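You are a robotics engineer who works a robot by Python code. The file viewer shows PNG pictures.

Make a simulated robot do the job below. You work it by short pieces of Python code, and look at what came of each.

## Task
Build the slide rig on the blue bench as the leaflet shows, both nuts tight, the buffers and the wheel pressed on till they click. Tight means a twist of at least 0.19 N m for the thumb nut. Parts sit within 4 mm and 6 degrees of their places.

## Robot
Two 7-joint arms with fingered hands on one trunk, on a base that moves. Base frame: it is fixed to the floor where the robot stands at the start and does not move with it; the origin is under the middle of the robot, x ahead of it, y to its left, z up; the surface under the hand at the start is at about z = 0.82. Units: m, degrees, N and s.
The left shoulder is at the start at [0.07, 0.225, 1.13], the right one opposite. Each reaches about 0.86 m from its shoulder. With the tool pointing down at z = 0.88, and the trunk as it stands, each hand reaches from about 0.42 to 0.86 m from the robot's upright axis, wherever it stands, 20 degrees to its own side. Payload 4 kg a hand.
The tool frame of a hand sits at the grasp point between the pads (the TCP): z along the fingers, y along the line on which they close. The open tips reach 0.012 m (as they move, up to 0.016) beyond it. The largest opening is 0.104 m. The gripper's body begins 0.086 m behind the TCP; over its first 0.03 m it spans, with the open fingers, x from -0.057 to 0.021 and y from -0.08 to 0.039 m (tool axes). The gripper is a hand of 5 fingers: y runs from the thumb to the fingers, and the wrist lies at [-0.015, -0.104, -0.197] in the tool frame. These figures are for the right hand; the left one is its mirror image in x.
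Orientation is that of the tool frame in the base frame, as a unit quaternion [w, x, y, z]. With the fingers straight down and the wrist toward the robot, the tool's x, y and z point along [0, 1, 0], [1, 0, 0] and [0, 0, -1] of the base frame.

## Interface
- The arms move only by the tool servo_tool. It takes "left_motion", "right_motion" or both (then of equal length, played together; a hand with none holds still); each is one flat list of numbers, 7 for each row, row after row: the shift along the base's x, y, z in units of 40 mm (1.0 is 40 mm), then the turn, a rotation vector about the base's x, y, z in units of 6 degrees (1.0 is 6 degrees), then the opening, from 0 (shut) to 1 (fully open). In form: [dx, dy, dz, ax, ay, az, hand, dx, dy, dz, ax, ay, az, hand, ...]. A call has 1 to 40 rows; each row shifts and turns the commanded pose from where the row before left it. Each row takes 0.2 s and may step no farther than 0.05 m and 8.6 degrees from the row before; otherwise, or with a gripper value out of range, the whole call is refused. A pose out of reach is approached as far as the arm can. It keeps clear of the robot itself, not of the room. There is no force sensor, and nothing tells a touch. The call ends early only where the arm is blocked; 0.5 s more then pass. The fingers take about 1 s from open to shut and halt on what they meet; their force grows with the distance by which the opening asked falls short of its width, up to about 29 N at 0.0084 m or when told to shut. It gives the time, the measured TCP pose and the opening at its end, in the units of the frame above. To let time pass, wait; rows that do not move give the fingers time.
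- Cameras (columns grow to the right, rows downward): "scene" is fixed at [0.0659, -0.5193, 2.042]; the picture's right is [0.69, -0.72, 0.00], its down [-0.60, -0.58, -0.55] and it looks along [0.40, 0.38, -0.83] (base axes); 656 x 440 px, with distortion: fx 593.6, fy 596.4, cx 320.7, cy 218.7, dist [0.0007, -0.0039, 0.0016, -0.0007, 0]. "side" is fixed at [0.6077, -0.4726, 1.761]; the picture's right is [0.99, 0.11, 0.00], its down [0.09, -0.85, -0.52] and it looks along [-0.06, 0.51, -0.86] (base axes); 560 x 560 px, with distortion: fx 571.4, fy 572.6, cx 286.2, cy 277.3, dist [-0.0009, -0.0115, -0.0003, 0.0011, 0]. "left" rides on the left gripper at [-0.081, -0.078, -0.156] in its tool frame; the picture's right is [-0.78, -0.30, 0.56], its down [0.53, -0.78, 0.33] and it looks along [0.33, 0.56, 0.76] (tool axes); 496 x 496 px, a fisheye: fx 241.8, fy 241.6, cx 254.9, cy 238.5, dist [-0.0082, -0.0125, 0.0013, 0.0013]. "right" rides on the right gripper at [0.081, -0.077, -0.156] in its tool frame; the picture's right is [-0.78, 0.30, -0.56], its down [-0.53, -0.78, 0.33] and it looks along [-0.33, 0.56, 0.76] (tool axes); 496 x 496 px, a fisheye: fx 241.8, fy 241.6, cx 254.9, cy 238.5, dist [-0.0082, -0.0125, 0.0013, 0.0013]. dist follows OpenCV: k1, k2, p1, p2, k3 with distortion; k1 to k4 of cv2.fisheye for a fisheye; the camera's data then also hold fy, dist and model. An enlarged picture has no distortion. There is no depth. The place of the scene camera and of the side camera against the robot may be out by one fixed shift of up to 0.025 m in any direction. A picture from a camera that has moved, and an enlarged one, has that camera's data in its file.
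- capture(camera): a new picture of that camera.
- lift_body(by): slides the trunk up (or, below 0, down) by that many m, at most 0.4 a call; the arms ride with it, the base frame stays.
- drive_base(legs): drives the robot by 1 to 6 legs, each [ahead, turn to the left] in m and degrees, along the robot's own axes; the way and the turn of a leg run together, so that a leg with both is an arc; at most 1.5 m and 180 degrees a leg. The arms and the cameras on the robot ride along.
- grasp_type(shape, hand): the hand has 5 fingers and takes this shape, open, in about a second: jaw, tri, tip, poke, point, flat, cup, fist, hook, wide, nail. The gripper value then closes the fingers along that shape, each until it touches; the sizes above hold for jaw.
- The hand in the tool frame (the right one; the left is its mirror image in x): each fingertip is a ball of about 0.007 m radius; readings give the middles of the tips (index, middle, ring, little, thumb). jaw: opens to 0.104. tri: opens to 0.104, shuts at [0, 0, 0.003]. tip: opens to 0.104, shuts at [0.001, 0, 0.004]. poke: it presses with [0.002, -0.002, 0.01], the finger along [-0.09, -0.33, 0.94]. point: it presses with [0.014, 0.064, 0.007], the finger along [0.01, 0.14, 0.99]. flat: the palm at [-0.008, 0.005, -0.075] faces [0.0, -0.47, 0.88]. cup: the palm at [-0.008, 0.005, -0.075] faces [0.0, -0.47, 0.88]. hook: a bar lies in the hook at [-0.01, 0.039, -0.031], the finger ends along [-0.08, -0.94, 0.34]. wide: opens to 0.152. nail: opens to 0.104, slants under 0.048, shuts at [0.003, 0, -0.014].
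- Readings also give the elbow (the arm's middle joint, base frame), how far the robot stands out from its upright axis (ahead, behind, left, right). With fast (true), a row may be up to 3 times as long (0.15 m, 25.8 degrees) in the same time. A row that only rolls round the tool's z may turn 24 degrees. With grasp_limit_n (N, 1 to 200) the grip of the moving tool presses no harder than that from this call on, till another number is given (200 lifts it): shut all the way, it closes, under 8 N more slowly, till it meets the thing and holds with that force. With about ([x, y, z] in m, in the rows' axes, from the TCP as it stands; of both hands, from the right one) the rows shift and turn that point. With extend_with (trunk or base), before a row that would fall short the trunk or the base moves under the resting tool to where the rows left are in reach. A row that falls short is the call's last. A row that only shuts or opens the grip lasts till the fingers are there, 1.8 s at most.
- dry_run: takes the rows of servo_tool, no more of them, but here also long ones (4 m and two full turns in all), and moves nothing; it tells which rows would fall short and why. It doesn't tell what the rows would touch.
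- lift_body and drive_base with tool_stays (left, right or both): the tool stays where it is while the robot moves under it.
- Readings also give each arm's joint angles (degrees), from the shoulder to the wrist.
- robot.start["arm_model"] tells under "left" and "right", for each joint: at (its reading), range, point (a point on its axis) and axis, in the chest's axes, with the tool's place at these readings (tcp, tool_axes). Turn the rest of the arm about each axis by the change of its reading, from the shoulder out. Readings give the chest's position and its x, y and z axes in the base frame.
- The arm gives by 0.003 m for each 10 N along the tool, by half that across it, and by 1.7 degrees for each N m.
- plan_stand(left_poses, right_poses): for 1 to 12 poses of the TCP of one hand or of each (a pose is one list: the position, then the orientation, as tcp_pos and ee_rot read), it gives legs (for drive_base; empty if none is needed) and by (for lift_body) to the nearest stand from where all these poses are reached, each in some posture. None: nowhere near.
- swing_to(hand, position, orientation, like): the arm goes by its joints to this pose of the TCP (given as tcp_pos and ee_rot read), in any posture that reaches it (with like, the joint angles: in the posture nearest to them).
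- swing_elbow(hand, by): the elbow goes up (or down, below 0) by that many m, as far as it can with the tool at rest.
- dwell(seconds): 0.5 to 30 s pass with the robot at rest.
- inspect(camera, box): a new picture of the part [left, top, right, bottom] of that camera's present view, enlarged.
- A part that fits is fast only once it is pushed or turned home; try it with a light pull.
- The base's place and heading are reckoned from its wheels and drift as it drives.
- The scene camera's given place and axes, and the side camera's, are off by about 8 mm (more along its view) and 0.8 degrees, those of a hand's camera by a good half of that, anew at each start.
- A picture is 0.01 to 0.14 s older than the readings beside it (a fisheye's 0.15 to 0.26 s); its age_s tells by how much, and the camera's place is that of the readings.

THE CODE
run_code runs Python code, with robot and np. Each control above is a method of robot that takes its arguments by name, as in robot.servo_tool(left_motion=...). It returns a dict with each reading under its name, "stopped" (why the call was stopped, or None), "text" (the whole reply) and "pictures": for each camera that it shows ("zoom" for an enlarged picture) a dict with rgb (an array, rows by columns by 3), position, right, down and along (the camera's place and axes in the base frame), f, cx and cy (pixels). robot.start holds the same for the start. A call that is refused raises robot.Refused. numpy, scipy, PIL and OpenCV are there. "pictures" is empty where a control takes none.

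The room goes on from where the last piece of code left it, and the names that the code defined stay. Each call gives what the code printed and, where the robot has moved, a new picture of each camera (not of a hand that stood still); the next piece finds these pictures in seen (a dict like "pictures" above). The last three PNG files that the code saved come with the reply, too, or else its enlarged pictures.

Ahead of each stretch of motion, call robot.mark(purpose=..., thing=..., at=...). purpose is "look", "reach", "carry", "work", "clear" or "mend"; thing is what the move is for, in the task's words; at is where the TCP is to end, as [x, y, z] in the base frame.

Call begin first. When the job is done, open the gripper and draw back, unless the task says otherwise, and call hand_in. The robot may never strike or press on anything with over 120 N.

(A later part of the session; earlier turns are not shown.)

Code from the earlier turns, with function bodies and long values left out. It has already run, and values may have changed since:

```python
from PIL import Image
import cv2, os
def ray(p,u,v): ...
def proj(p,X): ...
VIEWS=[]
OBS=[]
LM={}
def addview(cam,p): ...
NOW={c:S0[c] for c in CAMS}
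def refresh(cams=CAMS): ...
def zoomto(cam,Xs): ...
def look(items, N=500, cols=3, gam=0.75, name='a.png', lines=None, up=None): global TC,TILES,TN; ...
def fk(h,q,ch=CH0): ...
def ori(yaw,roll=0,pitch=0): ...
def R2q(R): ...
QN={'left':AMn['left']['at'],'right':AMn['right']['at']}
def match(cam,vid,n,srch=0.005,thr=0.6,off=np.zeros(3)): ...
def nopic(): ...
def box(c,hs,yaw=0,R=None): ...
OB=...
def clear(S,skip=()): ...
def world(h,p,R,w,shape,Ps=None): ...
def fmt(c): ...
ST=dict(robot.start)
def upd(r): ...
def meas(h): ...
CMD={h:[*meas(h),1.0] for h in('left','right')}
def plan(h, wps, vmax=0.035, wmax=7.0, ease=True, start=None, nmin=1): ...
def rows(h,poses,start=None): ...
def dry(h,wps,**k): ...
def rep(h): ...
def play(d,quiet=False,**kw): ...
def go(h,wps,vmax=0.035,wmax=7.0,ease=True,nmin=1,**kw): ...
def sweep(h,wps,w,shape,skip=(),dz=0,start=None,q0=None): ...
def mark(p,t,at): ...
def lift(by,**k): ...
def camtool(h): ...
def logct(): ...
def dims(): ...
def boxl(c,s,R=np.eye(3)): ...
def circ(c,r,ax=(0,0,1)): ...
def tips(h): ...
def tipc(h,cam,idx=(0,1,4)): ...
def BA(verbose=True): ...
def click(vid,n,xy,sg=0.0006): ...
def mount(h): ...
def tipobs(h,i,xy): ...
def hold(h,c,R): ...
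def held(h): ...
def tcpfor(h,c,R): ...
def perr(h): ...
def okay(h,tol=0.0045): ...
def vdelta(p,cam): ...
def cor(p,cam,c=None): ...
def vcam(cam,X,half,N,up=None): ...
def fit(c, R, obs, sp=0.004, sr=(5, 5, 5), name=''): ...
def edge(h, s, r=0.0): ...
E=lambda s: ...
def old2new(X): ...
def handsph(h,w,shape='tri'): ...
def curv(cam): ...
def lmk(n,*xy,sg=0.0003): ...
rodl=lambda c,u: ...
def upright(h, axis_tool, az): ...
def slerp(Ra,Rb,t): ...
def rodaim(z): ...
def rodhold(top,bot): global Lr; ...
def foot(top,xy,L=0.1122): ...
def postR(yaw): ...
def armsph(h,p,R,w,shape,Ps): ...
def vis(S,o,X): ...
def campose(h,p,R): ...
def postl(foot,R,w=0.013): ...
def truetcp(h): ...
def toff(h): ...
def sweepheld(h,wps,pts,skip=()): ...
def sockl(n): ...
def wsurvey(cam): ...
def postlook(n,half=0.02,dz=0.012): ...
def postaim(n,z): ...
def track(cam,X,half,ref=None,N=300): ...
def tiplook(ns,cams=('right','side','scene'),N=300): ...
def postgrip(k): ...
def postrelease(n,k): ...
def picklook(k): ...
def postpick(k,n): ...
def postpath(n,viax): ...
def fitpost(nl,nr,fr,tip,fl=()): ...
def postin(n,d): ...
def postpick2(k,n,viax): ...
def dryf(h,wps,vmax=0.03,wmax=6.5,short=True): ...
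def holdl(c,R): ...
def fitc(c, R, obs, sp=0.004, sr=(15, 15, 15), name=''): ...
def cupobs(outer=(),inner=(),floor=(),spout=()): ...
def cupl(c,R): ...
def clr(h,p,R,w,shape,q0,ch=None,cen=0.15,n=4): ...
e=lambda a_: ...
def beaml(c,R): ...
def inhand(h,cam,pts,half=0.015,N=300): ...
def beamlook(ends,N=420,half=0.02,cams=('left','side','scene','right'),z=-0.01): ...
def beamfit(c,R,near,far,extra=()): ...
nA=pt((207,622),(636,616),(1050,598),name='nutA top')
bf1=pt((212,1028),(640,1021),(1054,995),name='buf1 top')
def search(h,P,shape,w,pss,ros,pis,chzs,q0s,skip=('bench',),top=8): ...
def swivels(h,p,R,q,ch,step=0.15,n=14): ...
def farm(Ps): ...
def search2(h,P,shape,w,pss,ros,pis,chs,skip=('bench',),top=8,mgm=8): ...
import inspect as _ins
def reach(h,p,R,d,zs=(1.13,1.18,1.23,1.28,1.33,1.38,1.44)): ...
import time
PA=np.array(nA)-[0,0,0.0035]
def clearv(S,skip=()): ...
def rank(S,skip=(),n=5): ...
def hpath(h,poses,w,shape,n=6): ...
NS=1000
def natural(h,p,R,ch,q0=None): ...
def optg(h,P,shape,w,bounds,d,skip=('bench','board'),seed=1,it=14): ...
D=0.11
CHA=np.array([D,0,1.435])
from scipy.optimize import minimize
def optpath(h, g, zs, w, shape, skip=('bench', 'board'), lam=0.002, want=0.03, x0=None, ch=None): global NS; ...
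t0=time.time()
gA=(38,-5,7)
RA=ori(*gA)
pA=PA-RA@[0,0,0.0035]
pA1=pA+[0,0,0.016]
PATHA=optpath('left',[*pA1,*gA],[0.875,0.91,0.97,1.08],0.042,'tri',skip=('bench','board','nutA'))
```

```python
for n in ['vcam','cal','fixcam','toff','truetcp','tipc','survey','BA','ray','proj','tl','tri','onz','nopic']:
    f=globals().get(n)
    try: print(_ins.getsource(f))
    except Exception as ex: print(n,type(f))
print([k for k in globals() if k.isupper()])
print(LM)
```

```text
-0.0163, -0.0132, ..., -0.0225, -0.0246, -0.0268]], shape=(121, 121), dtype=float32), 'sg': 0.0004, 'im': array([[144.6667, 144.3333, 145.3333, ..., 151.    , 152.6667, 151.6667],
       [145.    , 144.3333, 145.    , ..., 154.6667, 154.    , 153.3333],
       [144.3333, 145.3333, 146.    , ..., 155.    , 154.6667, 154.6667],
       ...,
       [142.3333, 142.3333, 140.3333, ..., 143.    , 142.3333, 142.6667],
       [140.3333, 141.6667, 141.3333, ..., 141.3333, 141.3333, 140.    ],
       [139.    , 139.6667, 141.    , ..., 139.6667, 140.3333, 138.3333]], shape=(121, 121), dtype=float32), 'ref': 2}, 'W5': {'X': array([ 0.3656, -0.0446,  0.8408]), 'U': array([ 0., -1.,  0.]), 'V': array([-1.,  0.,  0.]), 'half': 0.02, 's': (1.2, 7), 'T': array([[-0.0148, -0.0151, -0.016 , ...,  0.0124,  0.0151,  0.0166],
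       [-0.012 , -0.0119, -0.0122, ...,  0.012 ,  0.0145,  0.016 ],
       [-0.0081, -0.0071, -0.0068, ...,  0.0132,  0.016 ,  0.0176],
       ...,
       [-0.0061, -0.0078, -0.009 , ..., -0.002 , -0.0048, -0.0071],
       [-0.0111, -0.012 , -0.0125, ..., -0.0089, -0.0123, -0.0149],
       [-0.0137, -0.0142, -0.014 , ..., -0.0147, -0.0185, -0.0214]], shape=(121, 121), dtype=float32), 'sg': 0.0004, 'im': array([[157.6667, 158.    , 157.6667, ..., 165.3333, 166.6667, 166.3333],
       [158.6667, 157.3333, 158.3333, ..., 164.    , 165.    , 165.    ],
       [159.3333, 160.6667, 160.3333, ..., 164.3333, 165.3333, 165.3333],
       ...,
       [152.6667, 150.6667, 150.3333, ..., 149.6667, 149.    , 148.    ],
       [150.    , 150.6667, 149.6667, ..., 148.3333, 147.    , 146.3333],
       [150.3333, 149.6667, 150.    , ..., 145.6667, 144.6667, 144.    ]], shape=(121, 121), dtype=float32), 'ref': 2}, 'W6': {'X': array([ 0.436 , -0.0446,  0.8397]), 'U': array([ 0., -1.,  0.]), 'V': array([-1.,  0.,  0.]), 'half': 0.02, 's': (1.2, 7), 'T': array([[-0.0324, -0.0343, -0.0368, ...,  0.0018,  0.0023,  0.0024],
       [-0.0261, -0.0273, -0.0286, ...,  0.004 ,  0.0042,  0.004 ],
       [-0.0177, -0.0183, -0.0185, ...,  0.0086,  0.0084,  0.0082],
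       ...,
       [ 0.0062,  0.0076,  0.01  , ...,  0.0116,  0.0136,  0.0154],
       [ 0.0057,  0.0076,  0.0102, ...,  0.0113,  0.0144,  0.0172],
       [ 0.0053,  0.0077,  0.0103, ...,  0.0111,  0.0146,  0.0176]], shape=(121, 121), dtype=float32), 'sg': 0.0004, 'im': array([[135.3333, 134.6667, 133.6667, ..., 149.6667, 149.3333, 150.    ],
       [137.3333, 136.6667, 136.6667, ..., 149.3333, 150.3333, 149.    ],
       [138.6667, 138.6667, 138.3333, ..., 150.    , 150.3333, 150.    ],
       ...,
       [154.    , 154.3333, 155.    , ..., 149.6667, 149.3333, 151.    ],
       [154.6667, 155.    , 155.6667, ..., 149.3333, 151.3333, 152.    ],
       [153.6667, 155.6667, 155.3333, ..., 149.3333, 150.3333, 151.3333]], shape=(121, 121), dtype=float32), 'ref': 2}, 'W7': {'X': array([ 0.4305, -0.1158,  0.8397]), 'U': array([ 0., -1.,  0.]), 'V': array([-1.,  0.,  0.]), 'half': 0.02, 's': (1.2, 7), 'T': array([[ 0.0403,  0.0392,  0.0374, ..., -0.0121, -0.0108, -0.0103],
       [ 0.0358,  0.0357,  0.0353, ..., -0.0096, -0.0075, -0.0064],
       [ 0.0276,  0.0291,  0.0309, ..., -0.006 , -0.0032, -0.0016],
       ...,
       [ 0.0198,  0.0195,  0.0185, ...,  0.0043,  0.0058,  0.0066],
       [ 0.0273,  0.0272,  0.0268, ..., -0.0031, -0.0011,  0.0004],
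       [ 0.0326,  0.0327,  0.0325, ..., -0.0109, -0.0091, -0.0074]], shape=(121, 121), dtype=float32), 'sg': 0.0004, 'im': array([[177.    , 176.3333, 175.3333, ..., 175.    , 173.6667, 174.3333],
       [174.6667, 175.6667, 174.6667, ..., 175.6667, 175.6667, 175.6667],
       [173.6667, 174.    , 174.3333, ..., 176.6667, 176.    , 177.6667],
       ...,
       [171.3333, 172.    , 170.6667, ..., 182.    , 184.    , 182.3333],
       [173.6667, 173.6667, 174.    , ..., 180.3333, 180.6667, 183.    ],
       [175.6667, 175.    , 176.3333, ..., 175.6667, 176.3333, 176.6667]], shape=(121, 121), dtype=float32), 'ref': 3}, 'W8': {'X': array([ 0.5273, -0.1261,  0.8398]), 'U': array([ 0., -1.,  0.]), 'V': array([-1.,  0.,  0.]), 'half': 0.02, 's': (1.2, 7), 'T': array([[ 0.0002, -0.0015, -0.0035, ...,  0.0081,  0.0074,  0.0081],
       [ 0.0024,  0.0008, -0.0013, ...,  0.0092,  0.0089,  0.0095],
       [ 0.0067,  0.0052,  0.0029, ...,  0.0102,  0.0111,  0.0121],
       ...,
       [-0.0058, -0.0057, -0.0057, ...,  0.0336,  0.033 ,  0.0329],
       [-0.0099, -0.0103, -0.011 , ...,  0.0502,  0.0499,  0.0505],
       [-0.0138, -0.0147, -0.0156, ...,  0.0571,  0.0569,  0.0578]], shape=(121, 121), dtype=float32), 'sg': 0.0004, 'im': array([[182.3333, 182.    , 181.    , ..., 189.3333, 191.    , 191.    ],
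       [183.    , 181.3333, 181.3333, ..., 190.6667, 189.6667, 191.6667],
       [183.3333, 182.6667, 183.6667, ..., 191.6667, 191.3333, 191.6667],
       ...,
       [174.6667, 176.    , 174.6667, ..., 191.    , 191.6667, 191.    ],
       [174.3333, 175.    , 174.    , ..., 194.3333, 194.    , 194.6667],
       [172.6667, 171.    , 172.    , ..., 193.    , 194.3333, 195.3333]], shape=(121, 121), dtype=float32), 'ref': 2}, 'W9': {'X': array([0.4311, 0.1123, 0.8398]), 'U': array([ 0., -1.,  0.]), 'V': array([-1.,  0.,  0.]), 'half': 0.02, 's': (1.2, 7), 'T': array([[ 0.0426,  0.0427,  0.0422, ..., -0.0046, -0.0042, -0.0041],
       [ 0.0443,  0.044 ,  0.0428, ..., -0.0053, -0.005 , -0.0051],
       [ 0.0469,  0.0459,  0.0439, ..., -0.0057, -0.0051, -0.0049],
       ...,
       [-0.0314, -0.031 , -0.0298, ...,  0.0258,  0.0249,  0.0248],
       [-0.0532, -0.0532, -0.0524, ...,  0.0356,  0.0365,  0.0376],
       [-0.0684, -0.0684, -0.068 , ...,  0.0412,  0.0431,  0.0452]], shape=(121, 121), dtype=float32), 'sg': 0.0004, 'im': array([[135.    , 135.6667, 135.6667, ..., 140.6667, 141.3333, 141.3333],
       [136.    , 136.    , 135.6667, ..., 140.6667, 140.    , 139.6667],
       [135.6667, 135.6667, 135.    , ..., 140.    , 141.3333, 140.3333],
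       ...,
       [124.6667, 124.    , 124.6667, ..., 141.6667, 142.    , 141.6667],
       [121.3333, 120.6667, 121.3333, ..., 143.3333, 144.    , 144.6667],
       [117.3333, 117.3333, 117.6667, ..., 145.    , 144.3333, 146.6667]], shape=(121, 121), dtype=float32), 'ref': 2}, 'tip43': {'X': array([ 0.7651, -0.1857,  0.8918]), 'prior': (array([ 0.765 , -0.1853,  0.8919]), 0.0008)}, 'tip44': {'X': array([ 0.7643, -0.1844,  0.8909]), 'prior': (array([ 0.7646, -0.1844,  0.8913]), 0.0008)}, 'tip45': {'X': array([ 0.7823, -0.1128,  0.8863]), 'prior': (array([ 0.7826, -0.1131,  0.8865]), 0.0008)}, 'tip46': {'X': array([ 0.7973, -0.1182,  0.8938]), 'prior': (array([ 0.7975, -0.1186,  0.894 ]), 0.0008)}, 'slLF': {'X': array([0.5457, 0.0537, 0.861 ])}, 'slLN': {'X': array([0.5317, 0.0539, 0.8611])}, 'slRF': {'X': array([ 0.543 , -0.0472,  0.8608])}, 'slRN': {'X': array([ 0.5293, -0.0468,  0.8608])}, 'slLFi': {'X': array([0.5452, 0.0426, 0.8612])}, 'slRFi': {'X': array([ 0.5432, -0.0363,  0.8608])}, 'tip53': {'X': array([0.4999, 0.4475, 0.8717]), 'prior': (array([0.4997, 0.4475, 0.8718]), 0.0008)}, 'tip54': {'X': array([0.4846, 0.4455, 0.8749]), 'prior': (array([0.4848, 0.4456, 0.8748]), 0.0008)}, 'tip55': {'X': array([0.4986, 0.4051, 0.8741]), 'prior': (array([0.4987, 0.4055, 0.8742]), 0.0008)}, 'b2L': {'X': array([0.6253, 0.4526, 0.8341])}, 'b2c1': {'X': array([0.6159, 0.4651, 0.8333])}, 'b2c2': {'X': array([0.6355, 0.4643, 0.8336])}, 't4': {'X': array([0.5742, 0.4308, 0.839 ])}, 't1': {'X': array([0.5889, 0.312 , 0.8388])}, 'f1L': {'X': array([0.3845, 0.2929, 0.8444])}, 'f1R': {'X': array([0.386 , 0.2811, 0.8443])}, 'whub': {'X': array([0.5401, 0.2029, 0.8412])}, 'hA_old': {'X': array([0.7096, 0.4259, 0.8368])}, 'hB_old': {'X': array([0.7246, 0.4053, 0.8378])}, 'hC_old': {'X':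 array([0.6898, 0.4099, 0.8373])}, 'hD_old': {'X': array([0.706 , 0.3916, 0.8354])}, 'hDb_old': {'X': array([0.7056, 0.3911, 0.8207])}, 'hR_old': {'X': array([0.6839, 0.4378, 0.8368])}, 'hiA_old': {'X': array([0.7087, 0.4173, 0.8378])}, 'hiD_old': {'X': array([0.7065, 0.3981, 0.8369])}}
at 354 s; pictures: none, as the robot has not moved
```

```python
def offs(cam,names=None,srch=0.006):
    n0=len(OBS);vid=addview(cam,NOW[cam]);out={}
    for n in (names or list(LM)):
        if 'T' not in LM[n] or LM[n].get('dead'): continue
        m=match(cam,vid,n,srch)
        if m is not None and m[1] is not None: out[n]=(m[0],m[1][0]*LM[n]['U']+m[1][1]*LM[n]['V'])
    del OBS[n0:];VIEWS.pop()
    print(cam,' '.join(f'{n}:{s:.2f}{(o*1000).round(1).tolist()}' for n,(s,o) in out.items()));return out
refresh();pre={c:offs(c) for c in('right','side')}
mark('reach','thumb nut',pA)
lift(0.05,tool_stays='right')
pl0=meas('left')[0]
r=upd(robot.drive_base(legs=[[0.11,0]],tool_stays='right'));print(r['text'][:200]);print(ST['robot x, y, heading'],ST['chest position'])
CMD['left'][0]=CMD['left'][0]+[0.11,0,0]
rep('left');rep('right')
```

```text
right L0:0.91[0.7, 1.8, 1.2] L1:0.94[0.7, 1.5, 1.2] L2:0.96[0.6, 1.2, 1.1] L3:0.96[0.5, 0.8, 0.9] L4:0.94[0.5, 0.5, 0.8] L5:0.93[0.6, 1.6, 1.0] L6:0.96[0.5, 1.2, 0.8] L7:0.95[0.4, 0.8, 0.7] L8:0.96[0.3, 0.5, 0.6] L9:0.83[0.5, 1.5, 0.8] L10:0.94[0.4, 1.2, 0.7] L11:0.96[0.3, 0.9, 0.6] W0:0.84[0.5, 1.4, -0.0] W4:0.69[0.2, 1.1, -0.0] W6:0.95[0.3, 0.9, -0.0] W7:0.97[0.4, 0.7, -0.0] W8:0.95[0.4, 0.8, -0.0]
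side L0:0.88[-0.0, -0.1, -0.0] L1:0.95[0.0, -0.1, 0.0] L2:0.94[0.0, 0.1, 0.0] L3:0.96[-0.0, -0.0, -0.0] L4:0.93[0.1, -0.0, 0.2] L5:0.95[0.0, -0.0, 0.0] L6:0.95[-0.0, 0.2, -0.1] L7:0.94[-0.0, 0.1, -0.1] L8:0.94[-0.0, 0.0, -0.0] L9:0.84[-0.0, 0.1, -0.0] L10:0.97[-0.0, 0.0, -0.0] L11:0.96[-0.1, 0.1, -0.1] L12:0.95[0.0, -0.0, 0.0] W0:0.73[-0.1, -0.0, 0.0] W2:0.90[-0.0, -0.1, 0.0] W4:0.69[0.2, -0.1, 0.0] W7:0.96[0.1, -0.0, 0.0] W8:0.96[0.0, 0.0, -0.0] W9:0.94[-0.0, 0.0, 0.0]
chest 1.2303 -> 1.279
time: 358.7
left_tcp_pos: [0.5907, 0.1068, 1.1474]
left_ee_rot: [0.012, 1.0, -0.015, 0.016]
left_grip_width: 0.0372
left_shape: tri
left_fingertips: [[-0.0089, 0.0252, 0.0045], [0.0087, 0.0258, 0.0032
[0.1109, -0.0017, 0.4] [0.1107, -0.0005, 1.2801]
t=358.7 left tcp [0.5907 0.1068 1.1474] err mm [1.8 3.  0.6] rot [0.1 0.2 0.2] w 0.0372 q [ 95  48 -85 104 117 -66 -40] chest z 1.2801
t=358.7 right tcp [ 0.5691 -0.281   1.0215] err mm [-0.9 -1.   1.5] rot [-0.2 -0.  -0.1] w 0.0643 q [ 55  71 -61  98 123 -69 -73] chest z 1.2801
at 359 s; pictures: scene, left, side, 2412_zoom.png, 2413_zoom.png, 2414_zoom.png
```

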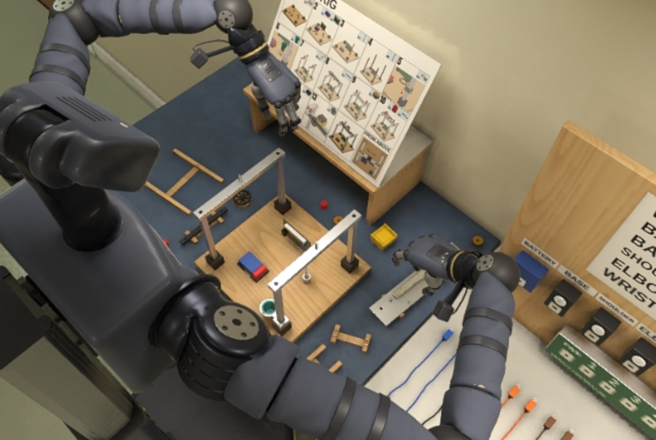

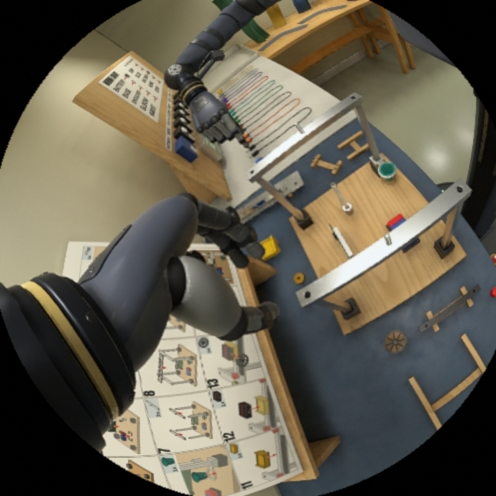

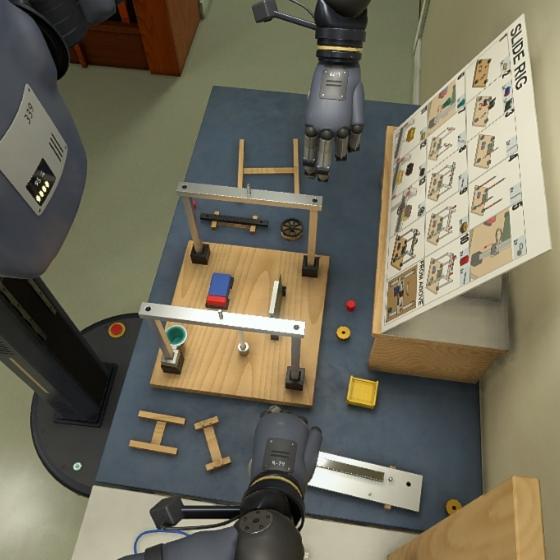

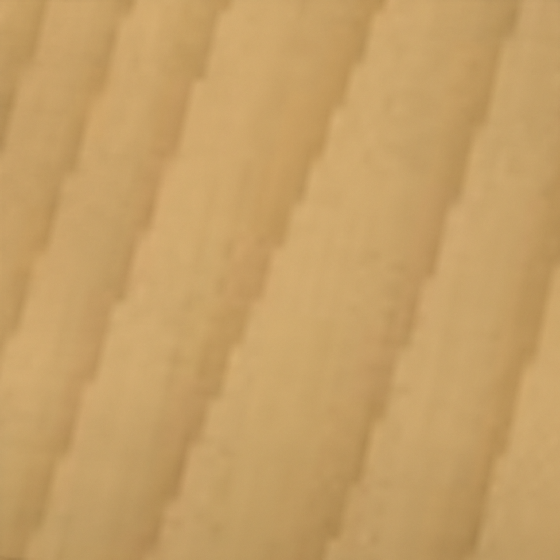

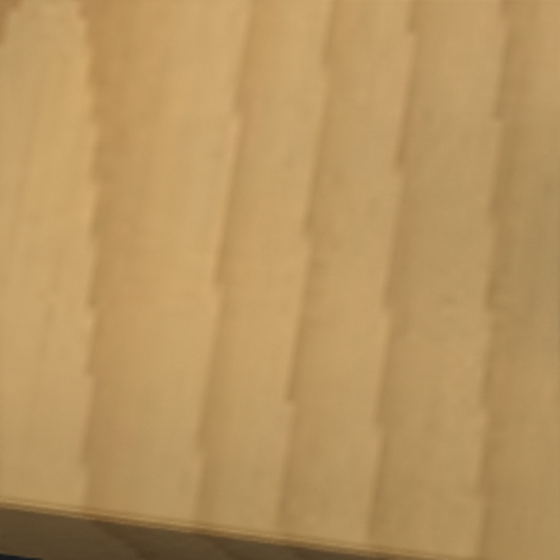

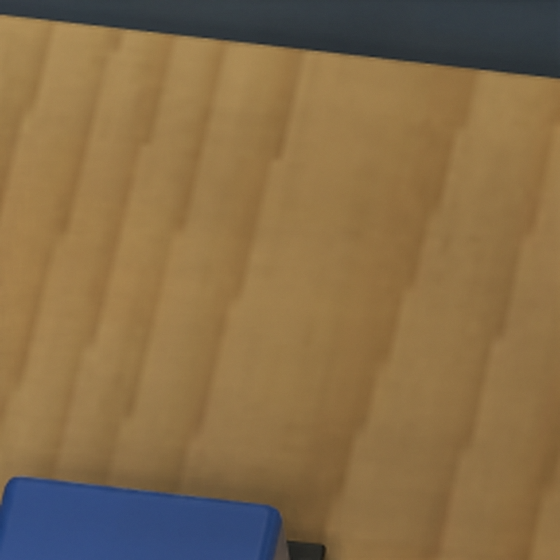

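```python
refresh();post={c:offs(c) for c in('right','left')};nopic();nopic()
look([('left',[0.66,0.01,0.83],0.06),('right',[0.66,0.01,0.83],0.06),('side',[0.66,0.01,0.83],0.06)],lines=circ(nA,0.01275)+circ(bf1,0.008))
```

```text
right L0:0.92[1.8, 1.2, 3.2] L1:0.94[1.7, 1.2, 3.1] L2:0.96[1.7, 1.2, 2.9] L3:0.96[1.5, 1.1, 2.6] L4:0.93[1.4, 0.8, 2.5] L5:0.93[1.7, 1.5, 2.9] L6:0.95[1.5, 1.5, 2.7] L7:0.95[1.4, 1.3, 2.5] L8:0.95[1.3, 1.2, 2.2] L9:0.82[1.6, 1.8, 2.8] L10:0.96[1.5, 1.6, 2.6] L11:0.95[1.4, 1.5, 2.3] W0:0.88[2.0, 4.7, -0.0] W4:0.71[0.3, 5.1, -0.0] W6:0.93[0.7, 4.2, -0.0] W7:0.94[0.6, 3.6, -0.0] W8:0.93[1.1, 3.4, -0.0]
left L5:0.96[0.2, -0.4, 0.4] L6:0.96[0.2, -0.2, 0.4] L9:0.85[0.3, -0.4, 0.5] L10:0.98[0.3, -0.3, 0.6] W1:0.95[1.0, -0.5, 0.0] W5:0.92[1.0, -0.2, 0.0] W6:0.95[1.1, -0.8, 0.0] W7:0.95[1.2, -0.8, 0.0] W8:0.95[1.1, -0.8, 0.0] W9:0.95[1.0, -0.7, 0.0]
at 359 s; pictures: n.png, a.png
```

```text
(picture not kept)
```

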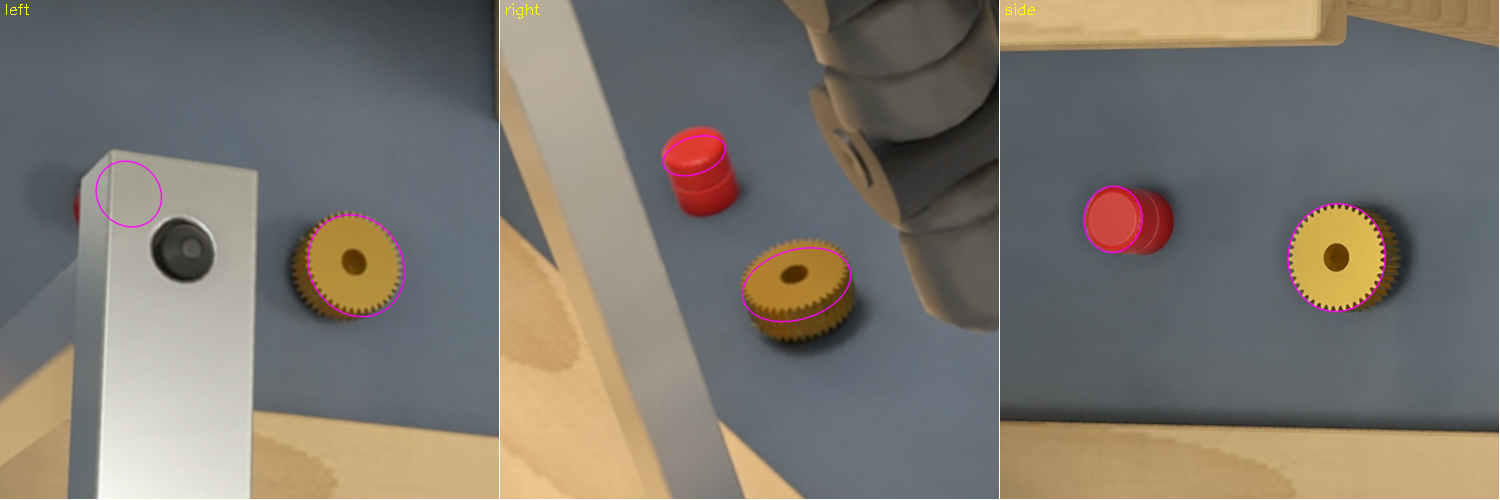

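```python
lift(0.155,tool_stays='both');rep('left');rep('right')
CH=np.array(ST['chest position'])
pv,Rv=PATHA[-1];pv=np.array([pv[0],pv[1],1.10])
q=sweep('left',[(pv,Rv,0.41)],0.042,'tri')
def jswing(h,q1,w,shape,skip=(),n=21):
    q0=np.array(ST[h+'_joint angles']);ch=np.array(ST['chest position']);worst=(9,);tr=[]
    for a in np.linspace(0,1,n):
        p,R,Ps,As=fk(h,q0+a*(q1-q0),ch);c=clear(world(h,p,R,w,shape,Ps),skip);worst=min(worst,c+(round(a,2),));tr.append(p)
    print('swing worst',worst);print(np.array(tr)[::4].round(3).tolist())
sw=swivels('left',pv,Rv,QN['left'],CH);qv=min(sw,key=lambda a:abs(a[0][2]+112));print(qv[0].round(0),qv[1]);jswing('left',qv[0],0.042,'tri')
r=robot.dry_run(left_motion=rows('left',plan('left',[(pv,Rv,0.41)])));print(r['text'][:600])
```

```text
chest 1.2801 -> 1.4338
t=361.6 left tcp [0.5912 0.1069 1.1467] err mm [ 2.3  3.1 -0.1] rot [0.1 0.3 0.3] w 0.0372 q [ 80  48 -93 103 107 -51 -48] chest z 1.4338
t=361.6 right tcp [ 0.5705 -0.2805  1.0195] err mm [ 0.5 -0.5 -0.5] rot [-0.2  0.1 -0.2] w 0.0643 q [ 42  62 -66  84 121 -59 -90] chest z 1.4338
sweep left clear (0.0668, 'psFL', 12, 4) margin 18 err 0.0 q [ 67.  15. -88. 100.  40. -97. 134.]
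[  91.   10. -114.  100.   59.  -78.  150.] 22.138166089881793
swing worst (0.05360298794289318, 'beamL', 4, np.float64(0.45))
[[0.592, 0.107, 1.147], [0.565, 0.085, 1.128], [0.552, 0.06, 1.113], [0.559, 0.034, 1.1], [0.583, 0.008, 1.092], [0.619, -0.017, 1.1]]
every row is in reach
left fingertips at the last pose, as now bent (base frame): [[0.646, -0.004, 1.093], [0.633, 0.008, 1.089], [0.596, 0.015, 1.147], [0.587, 0.024, 1.151], [0.603, -0.033, 1.103]]
at 362 s; pictures: scene, side
```

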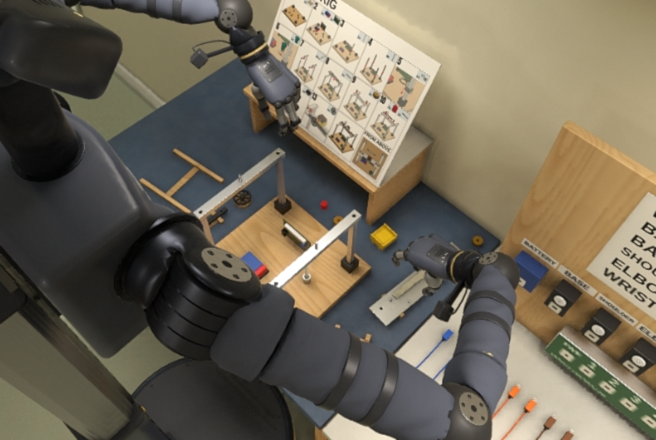

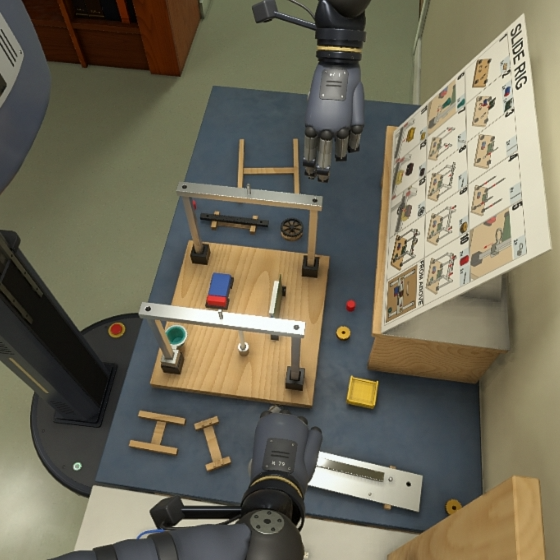

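```python
def swing(h,p,R,like):
    r=upd(robot.swing_to(hand=h,position=[float(x) for x in p],orientation=[float(x) for x in R2q(R)],like=[float(x) for x in like]))
    CMD[h][0]=np.array(p,float);CMD[h][1]=R;rep(h);return r
def nowclr(h,w,shape,skip=('bench',)):
    global NS
    p,R,Ps,As=fk(h,np.array(ST[h+'_joint angles']),np.array(ST['chest position']));NS=1000
    print('hand',rank(world(h,*meas(h),w,shape),skip,4),'forearm',rank(farm(Ps),skip,2),'elbow',ST[h+'_elbow'])
print(R2q(CMD['left'][1]),ST['left_ee_rot'])
swing('left',pv,Rv,qv[0]);okay('left')
go('left',[(np.array([pv[0],pv[1],0.99]),PATHA[-2][1],0.41)],vmax=0.025)
nowclr('left',0.042,'tri')
```

```text
[0.013118546546091755, 0.9996194355728892, -0.016623970134429327, 0.017678557023294437] [0.012, 1.0, -0.014, 0.015]
t=365.8 left tcp [ 0.619  -0.0185  1.1011] err mm [-0.2 -1.3  1.1] rot [0.2 0.1 0. ] w 0.0369 q [  89   11 -111  100   58  -81  148] chest z 1.4312
t=367.4 left tcp [ 0.6209 -0.0161  0.9908] err mm [1.7 1.1 0.8] rot [0.1 0.1 0. ] w 0.0411 q [  71   10 -111   88   42  -77  146] chest z 1.4357
hand [(27, 'beamL', 23), (31, 'psFL', 23), (33, 'shelf', 1), (42, 'leaf', 1)] forearm [(120, 'studL', 2), (120, 'studR', 0)] elbow [0.4912, 0.2644, 1.3244]
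at 367 s; pictures: scene, left, side
```

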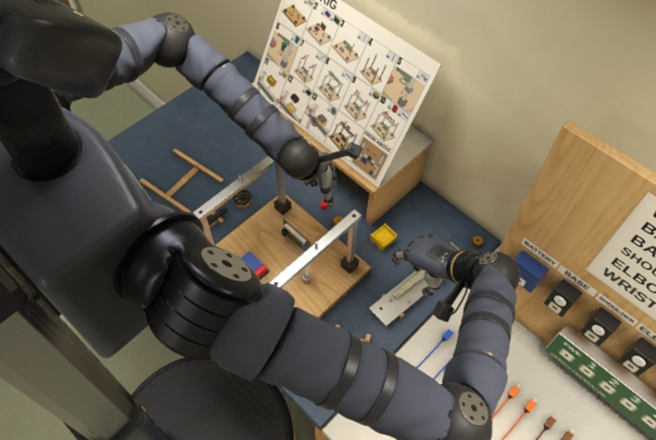

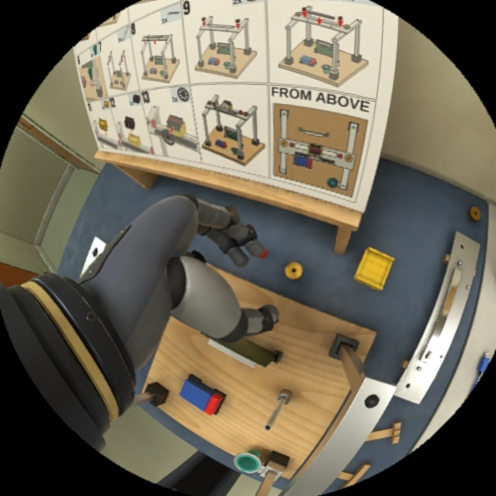

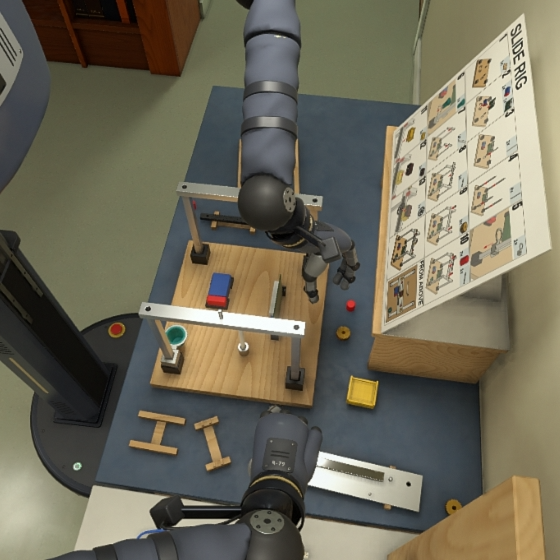

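```python
refresh()
def zz(cam,b): return robot.inspect(camera=cam,box=b)['pictures']['zoom']['rgb']
ims=[zz('left',b) for b in([180,5,270,95],[270,0,370,100],[190,85,280,175],[268,95,378,205],[130,85,210,165],[80,85,160,165])]
M=np.vstack([np.hstack([cv2.resize(i,(600,600),interpolation=cv2.INTER_CUBIC) for i in ims[k:k+3]]) for k in(0,3)]);nopic();Image.fromarray(M).save('a.png')
```

```text
at 367 s; pictures: n.png, a.png
```

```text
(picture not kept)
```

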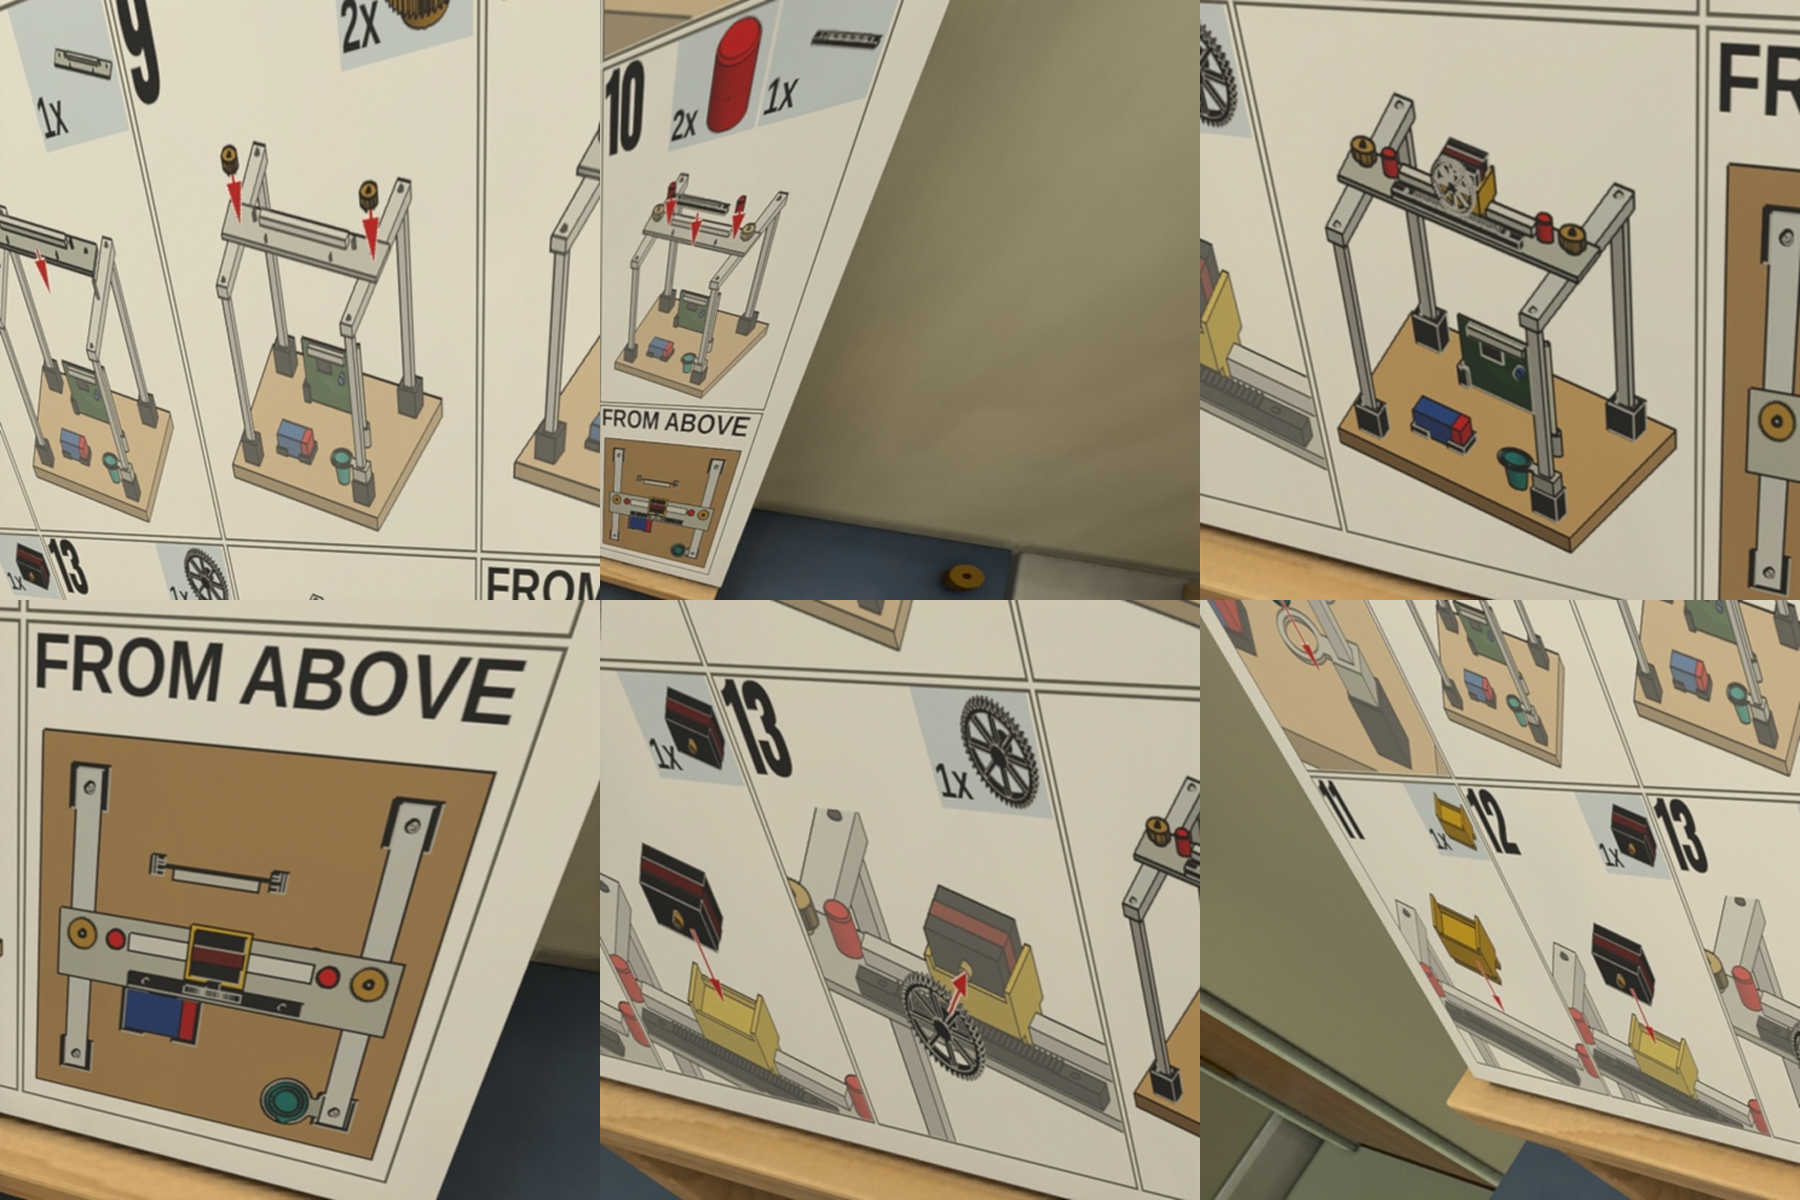

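```python
Lp=LM['L10'];Un,Vn=Lp['U'],Lp['V'];Nn=np.cross(Un,Vn)
def onleaf(cam,u,v):
    o,d=ray(cor(NOW[cam],cam),u,v);return o+d*((Lp['X']-o)@Nn)/(d@Nn)
def rectleaf(cam,X,half,N=600):
    g=(np.arange(N)-(N-1)/2)/(N/2)*half;uu,vv=np.meshgrid(g,g);G=X+uu[...,None]*Un+(vv[...,None]*Vn if Vn[2]<0 else -vv[...,None]*Vn)
    z=zoomto(cam,G[::N//4-1,::N//4-1]);m=proj(cor(z,cam),G).astype(np.float32);return cv2.remap(z['rgb'],m[...,0],m[...,1],cv2.INTER_CUBIC)
ims=[rectleaf('left',onleaf('left',u,v),hh,800) for u,v,hh in[(108,128,0.045),(134,128,0.045),(172,130,0.045),(232,130,0.045)]]
LEAFP=np.vstack([np.hstack(ims[:2]),np.hstack(ims[2:])]);nopic();Image.fromarray((255*(LEAFP/255.)**0.7).astype(np.uint8)).save('a.png')
```

```text
at 367 s; pictures: n.png, a.png
```

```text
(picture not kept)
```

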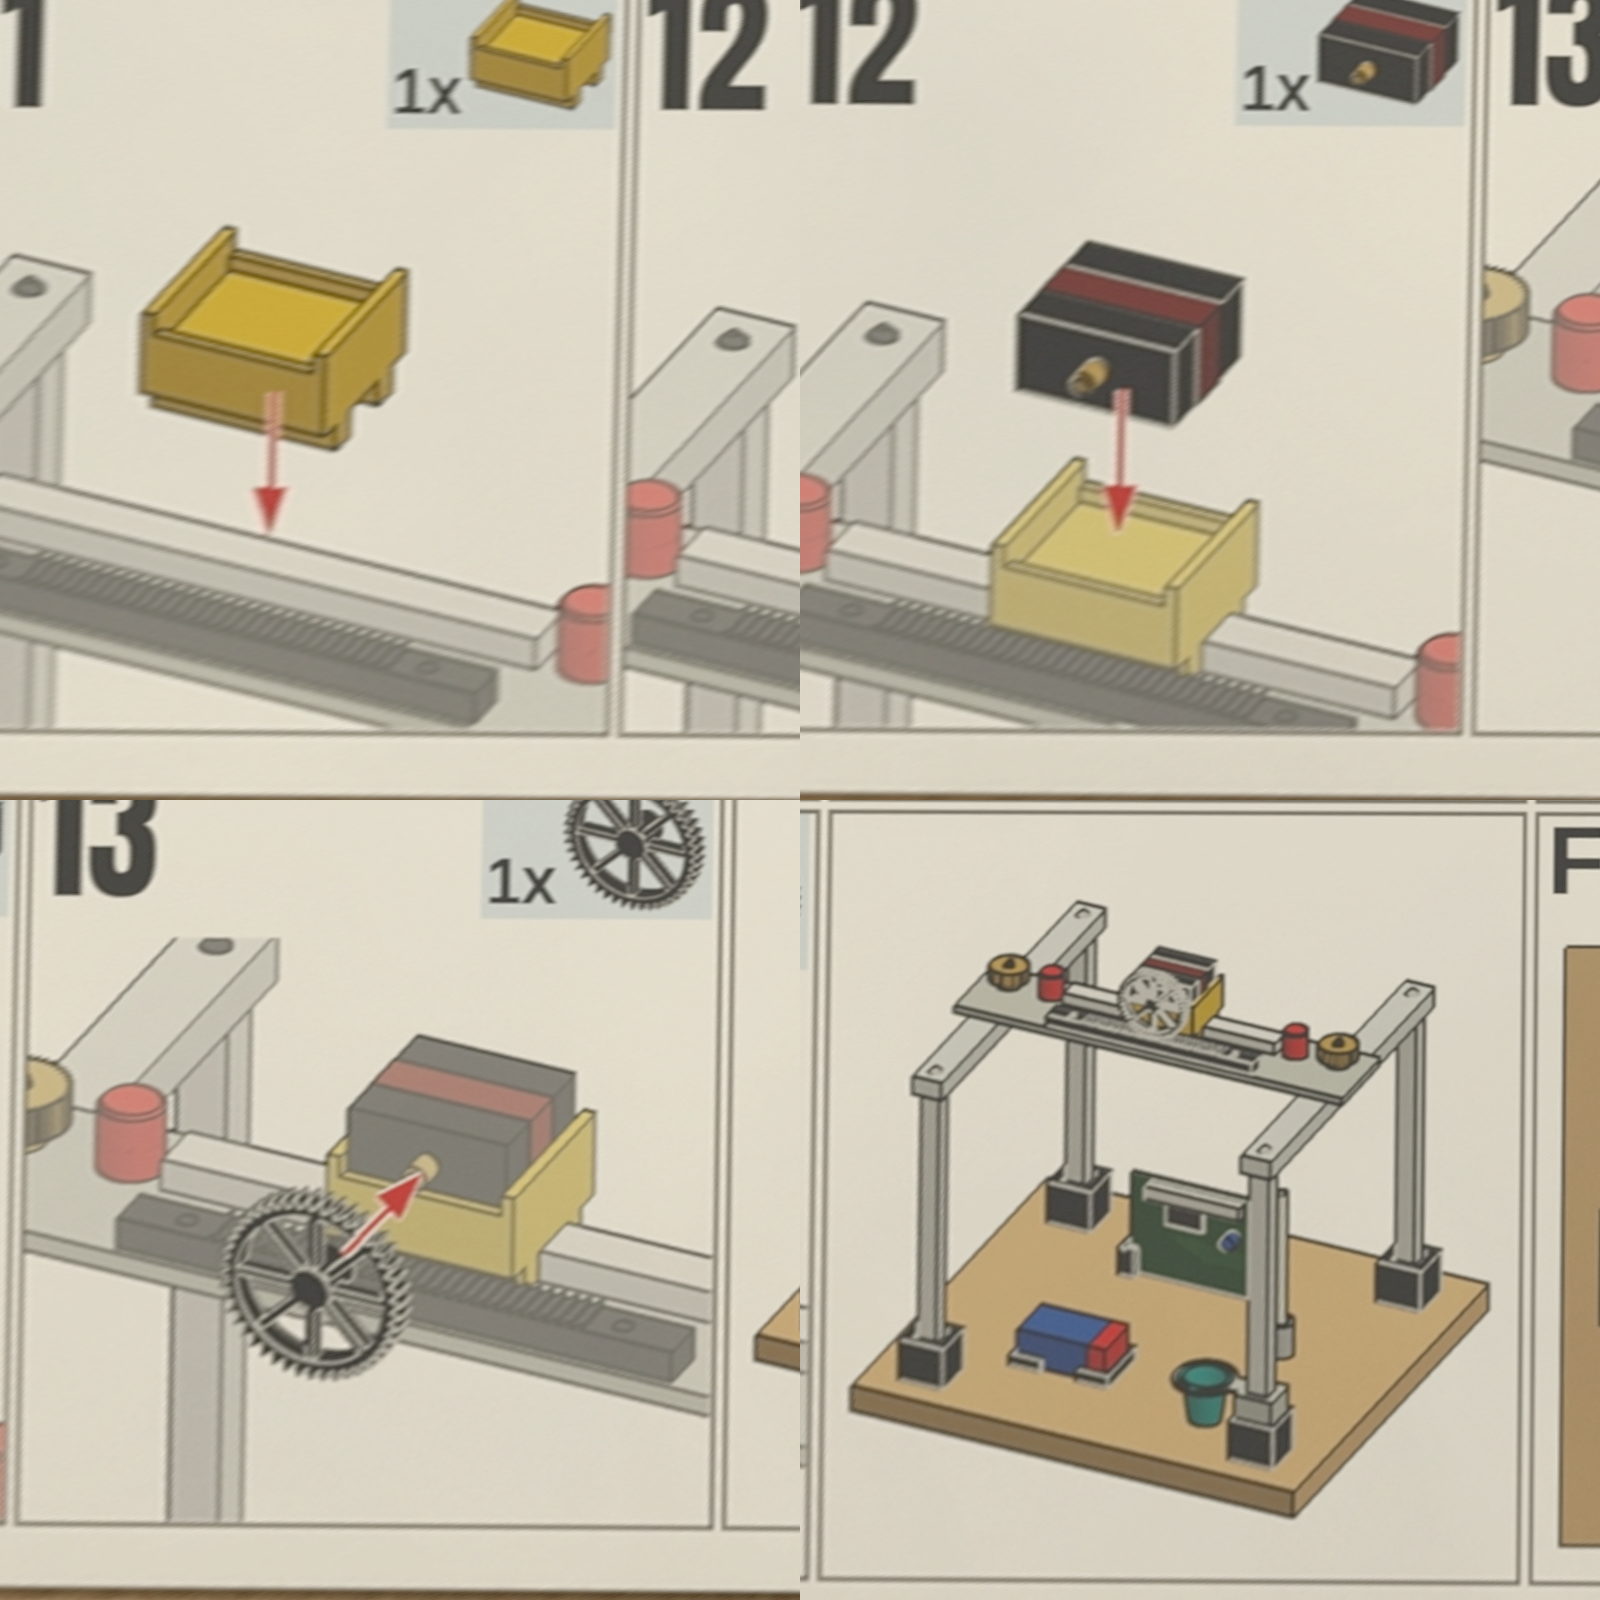

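```python
go('left',[(PATHA[2][0],PATHA[2][1],0.40)],vmax=0.018)
nowclr('left',0.042,'tri');refresh();nopic()
def sphl(h,w,shape,cam,idx=None):
    S=world(h,*meas(h),w,shape);o=cor(NOW[cam],cam)['position'];return sum([circ(s[:3],s[3],s[:3]-o) for s in (S if idx is None else S[idx])],[])
look([('side',[0.62,-0.03,0.98],0.13),('right',[0.62,-0.03,0.98],0.15),('scene',[0.62,-0.03,0.98],0.13)],N=600,lines=sphl('left',0.042,'tri','side',[3,7,17,18,23,26,27,28,29,30]))
```

```text
t=368.9 left tcp [ 0.6209 -0.0166  0.9088] err mm [-0.2  0.2 -1.2] rot [ 0.3 -0.1 -0.2] w 0.0411 q [  61    7 -111   75   35  -69  143] chest z 1.4341
hand [(27, 'shelf', 3), (31, 'psFL', 23), (40, 'beamR', 29), (42, 'psFR', 29)] forearm [(54, 'studL', 3), (65, 'beamL', 2)] elbow [0.469, 0.247, 1.2704]
at 369 s; pictures: scene, left, side, n.png, a.png
```

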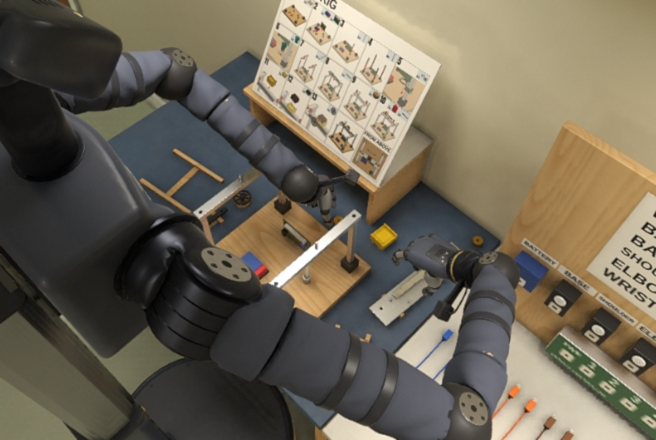

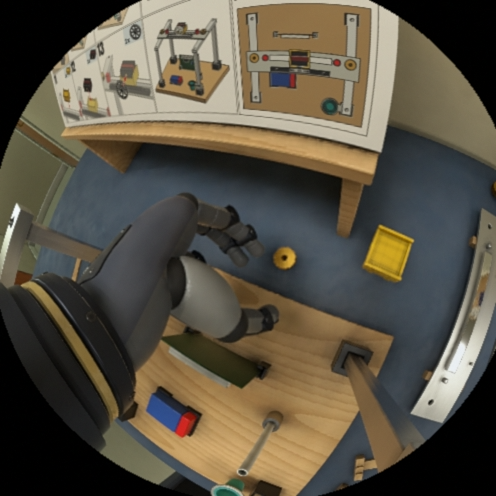

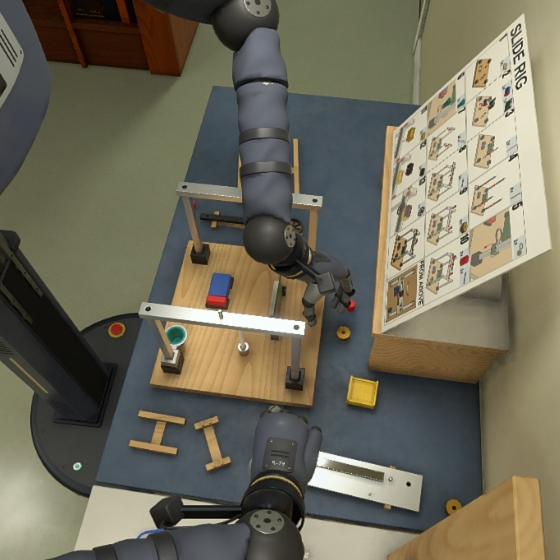

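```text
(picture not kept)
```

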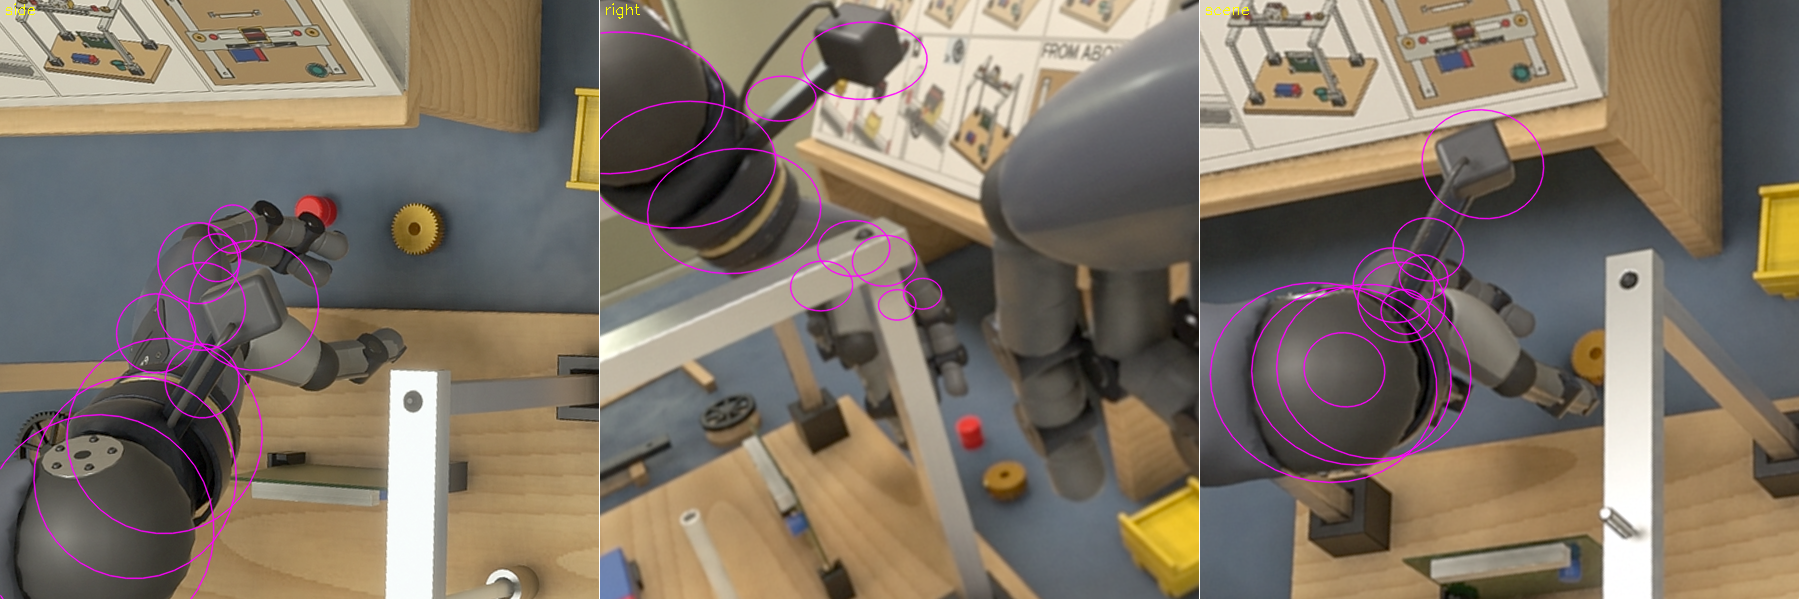

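```python
go('left',[(PATHA[1][0]+[0.003,0,0],PATHA[1][1],0.39),(pA+[0,0,0.017],RA,0.38)],vmax=0.014,wmax=4)
nowclr('left',0.04,'tri');refresh();nopic();print(tips('left')[[0,1,4]])
T_=tips('left')
def nutl(c,R=np.eye(3)): return circ(c,0.01275,R[:,2])+circ(c-R[:,2]*0.009,0.01275,R[:,2])+circ(c,0.00335,R[:,2])
look([(c,nA+[0,0,0.005],0.045) for c in('left','right','side','scene')],N=600,cols=2,lines=nutl(nA)+[[t] for t in T_[[0,1,4]]]+tipc('left','left'))
```

```text
t=370.9 left tcp [ 0.6574 -0.0164  0.8523] err mm [-0.1 -1.3  0. ] rot [ 0.4  0.1 -0.2] w 0.0396 q [  54   -5 -110   46   36  -62  121] chest z 1.4341
hand [(14, 'shelf', 18), (17, 'board', 12), (22, 'buf1', 4), (25, 'beamR', 28)] forearm [(28, 'beamR', 0), (31, 'psFR', 0)] elbow [0.4437, 0.1779, 1.2351]
[[ 0.6846 -0.0083  0.8457]
 [ 0.6726  0.0065  0.8453]
 [ 0.6345 -0.0339  0.8525]]
at 371 s; pictures: scene, left, side, n.png, a.png
```

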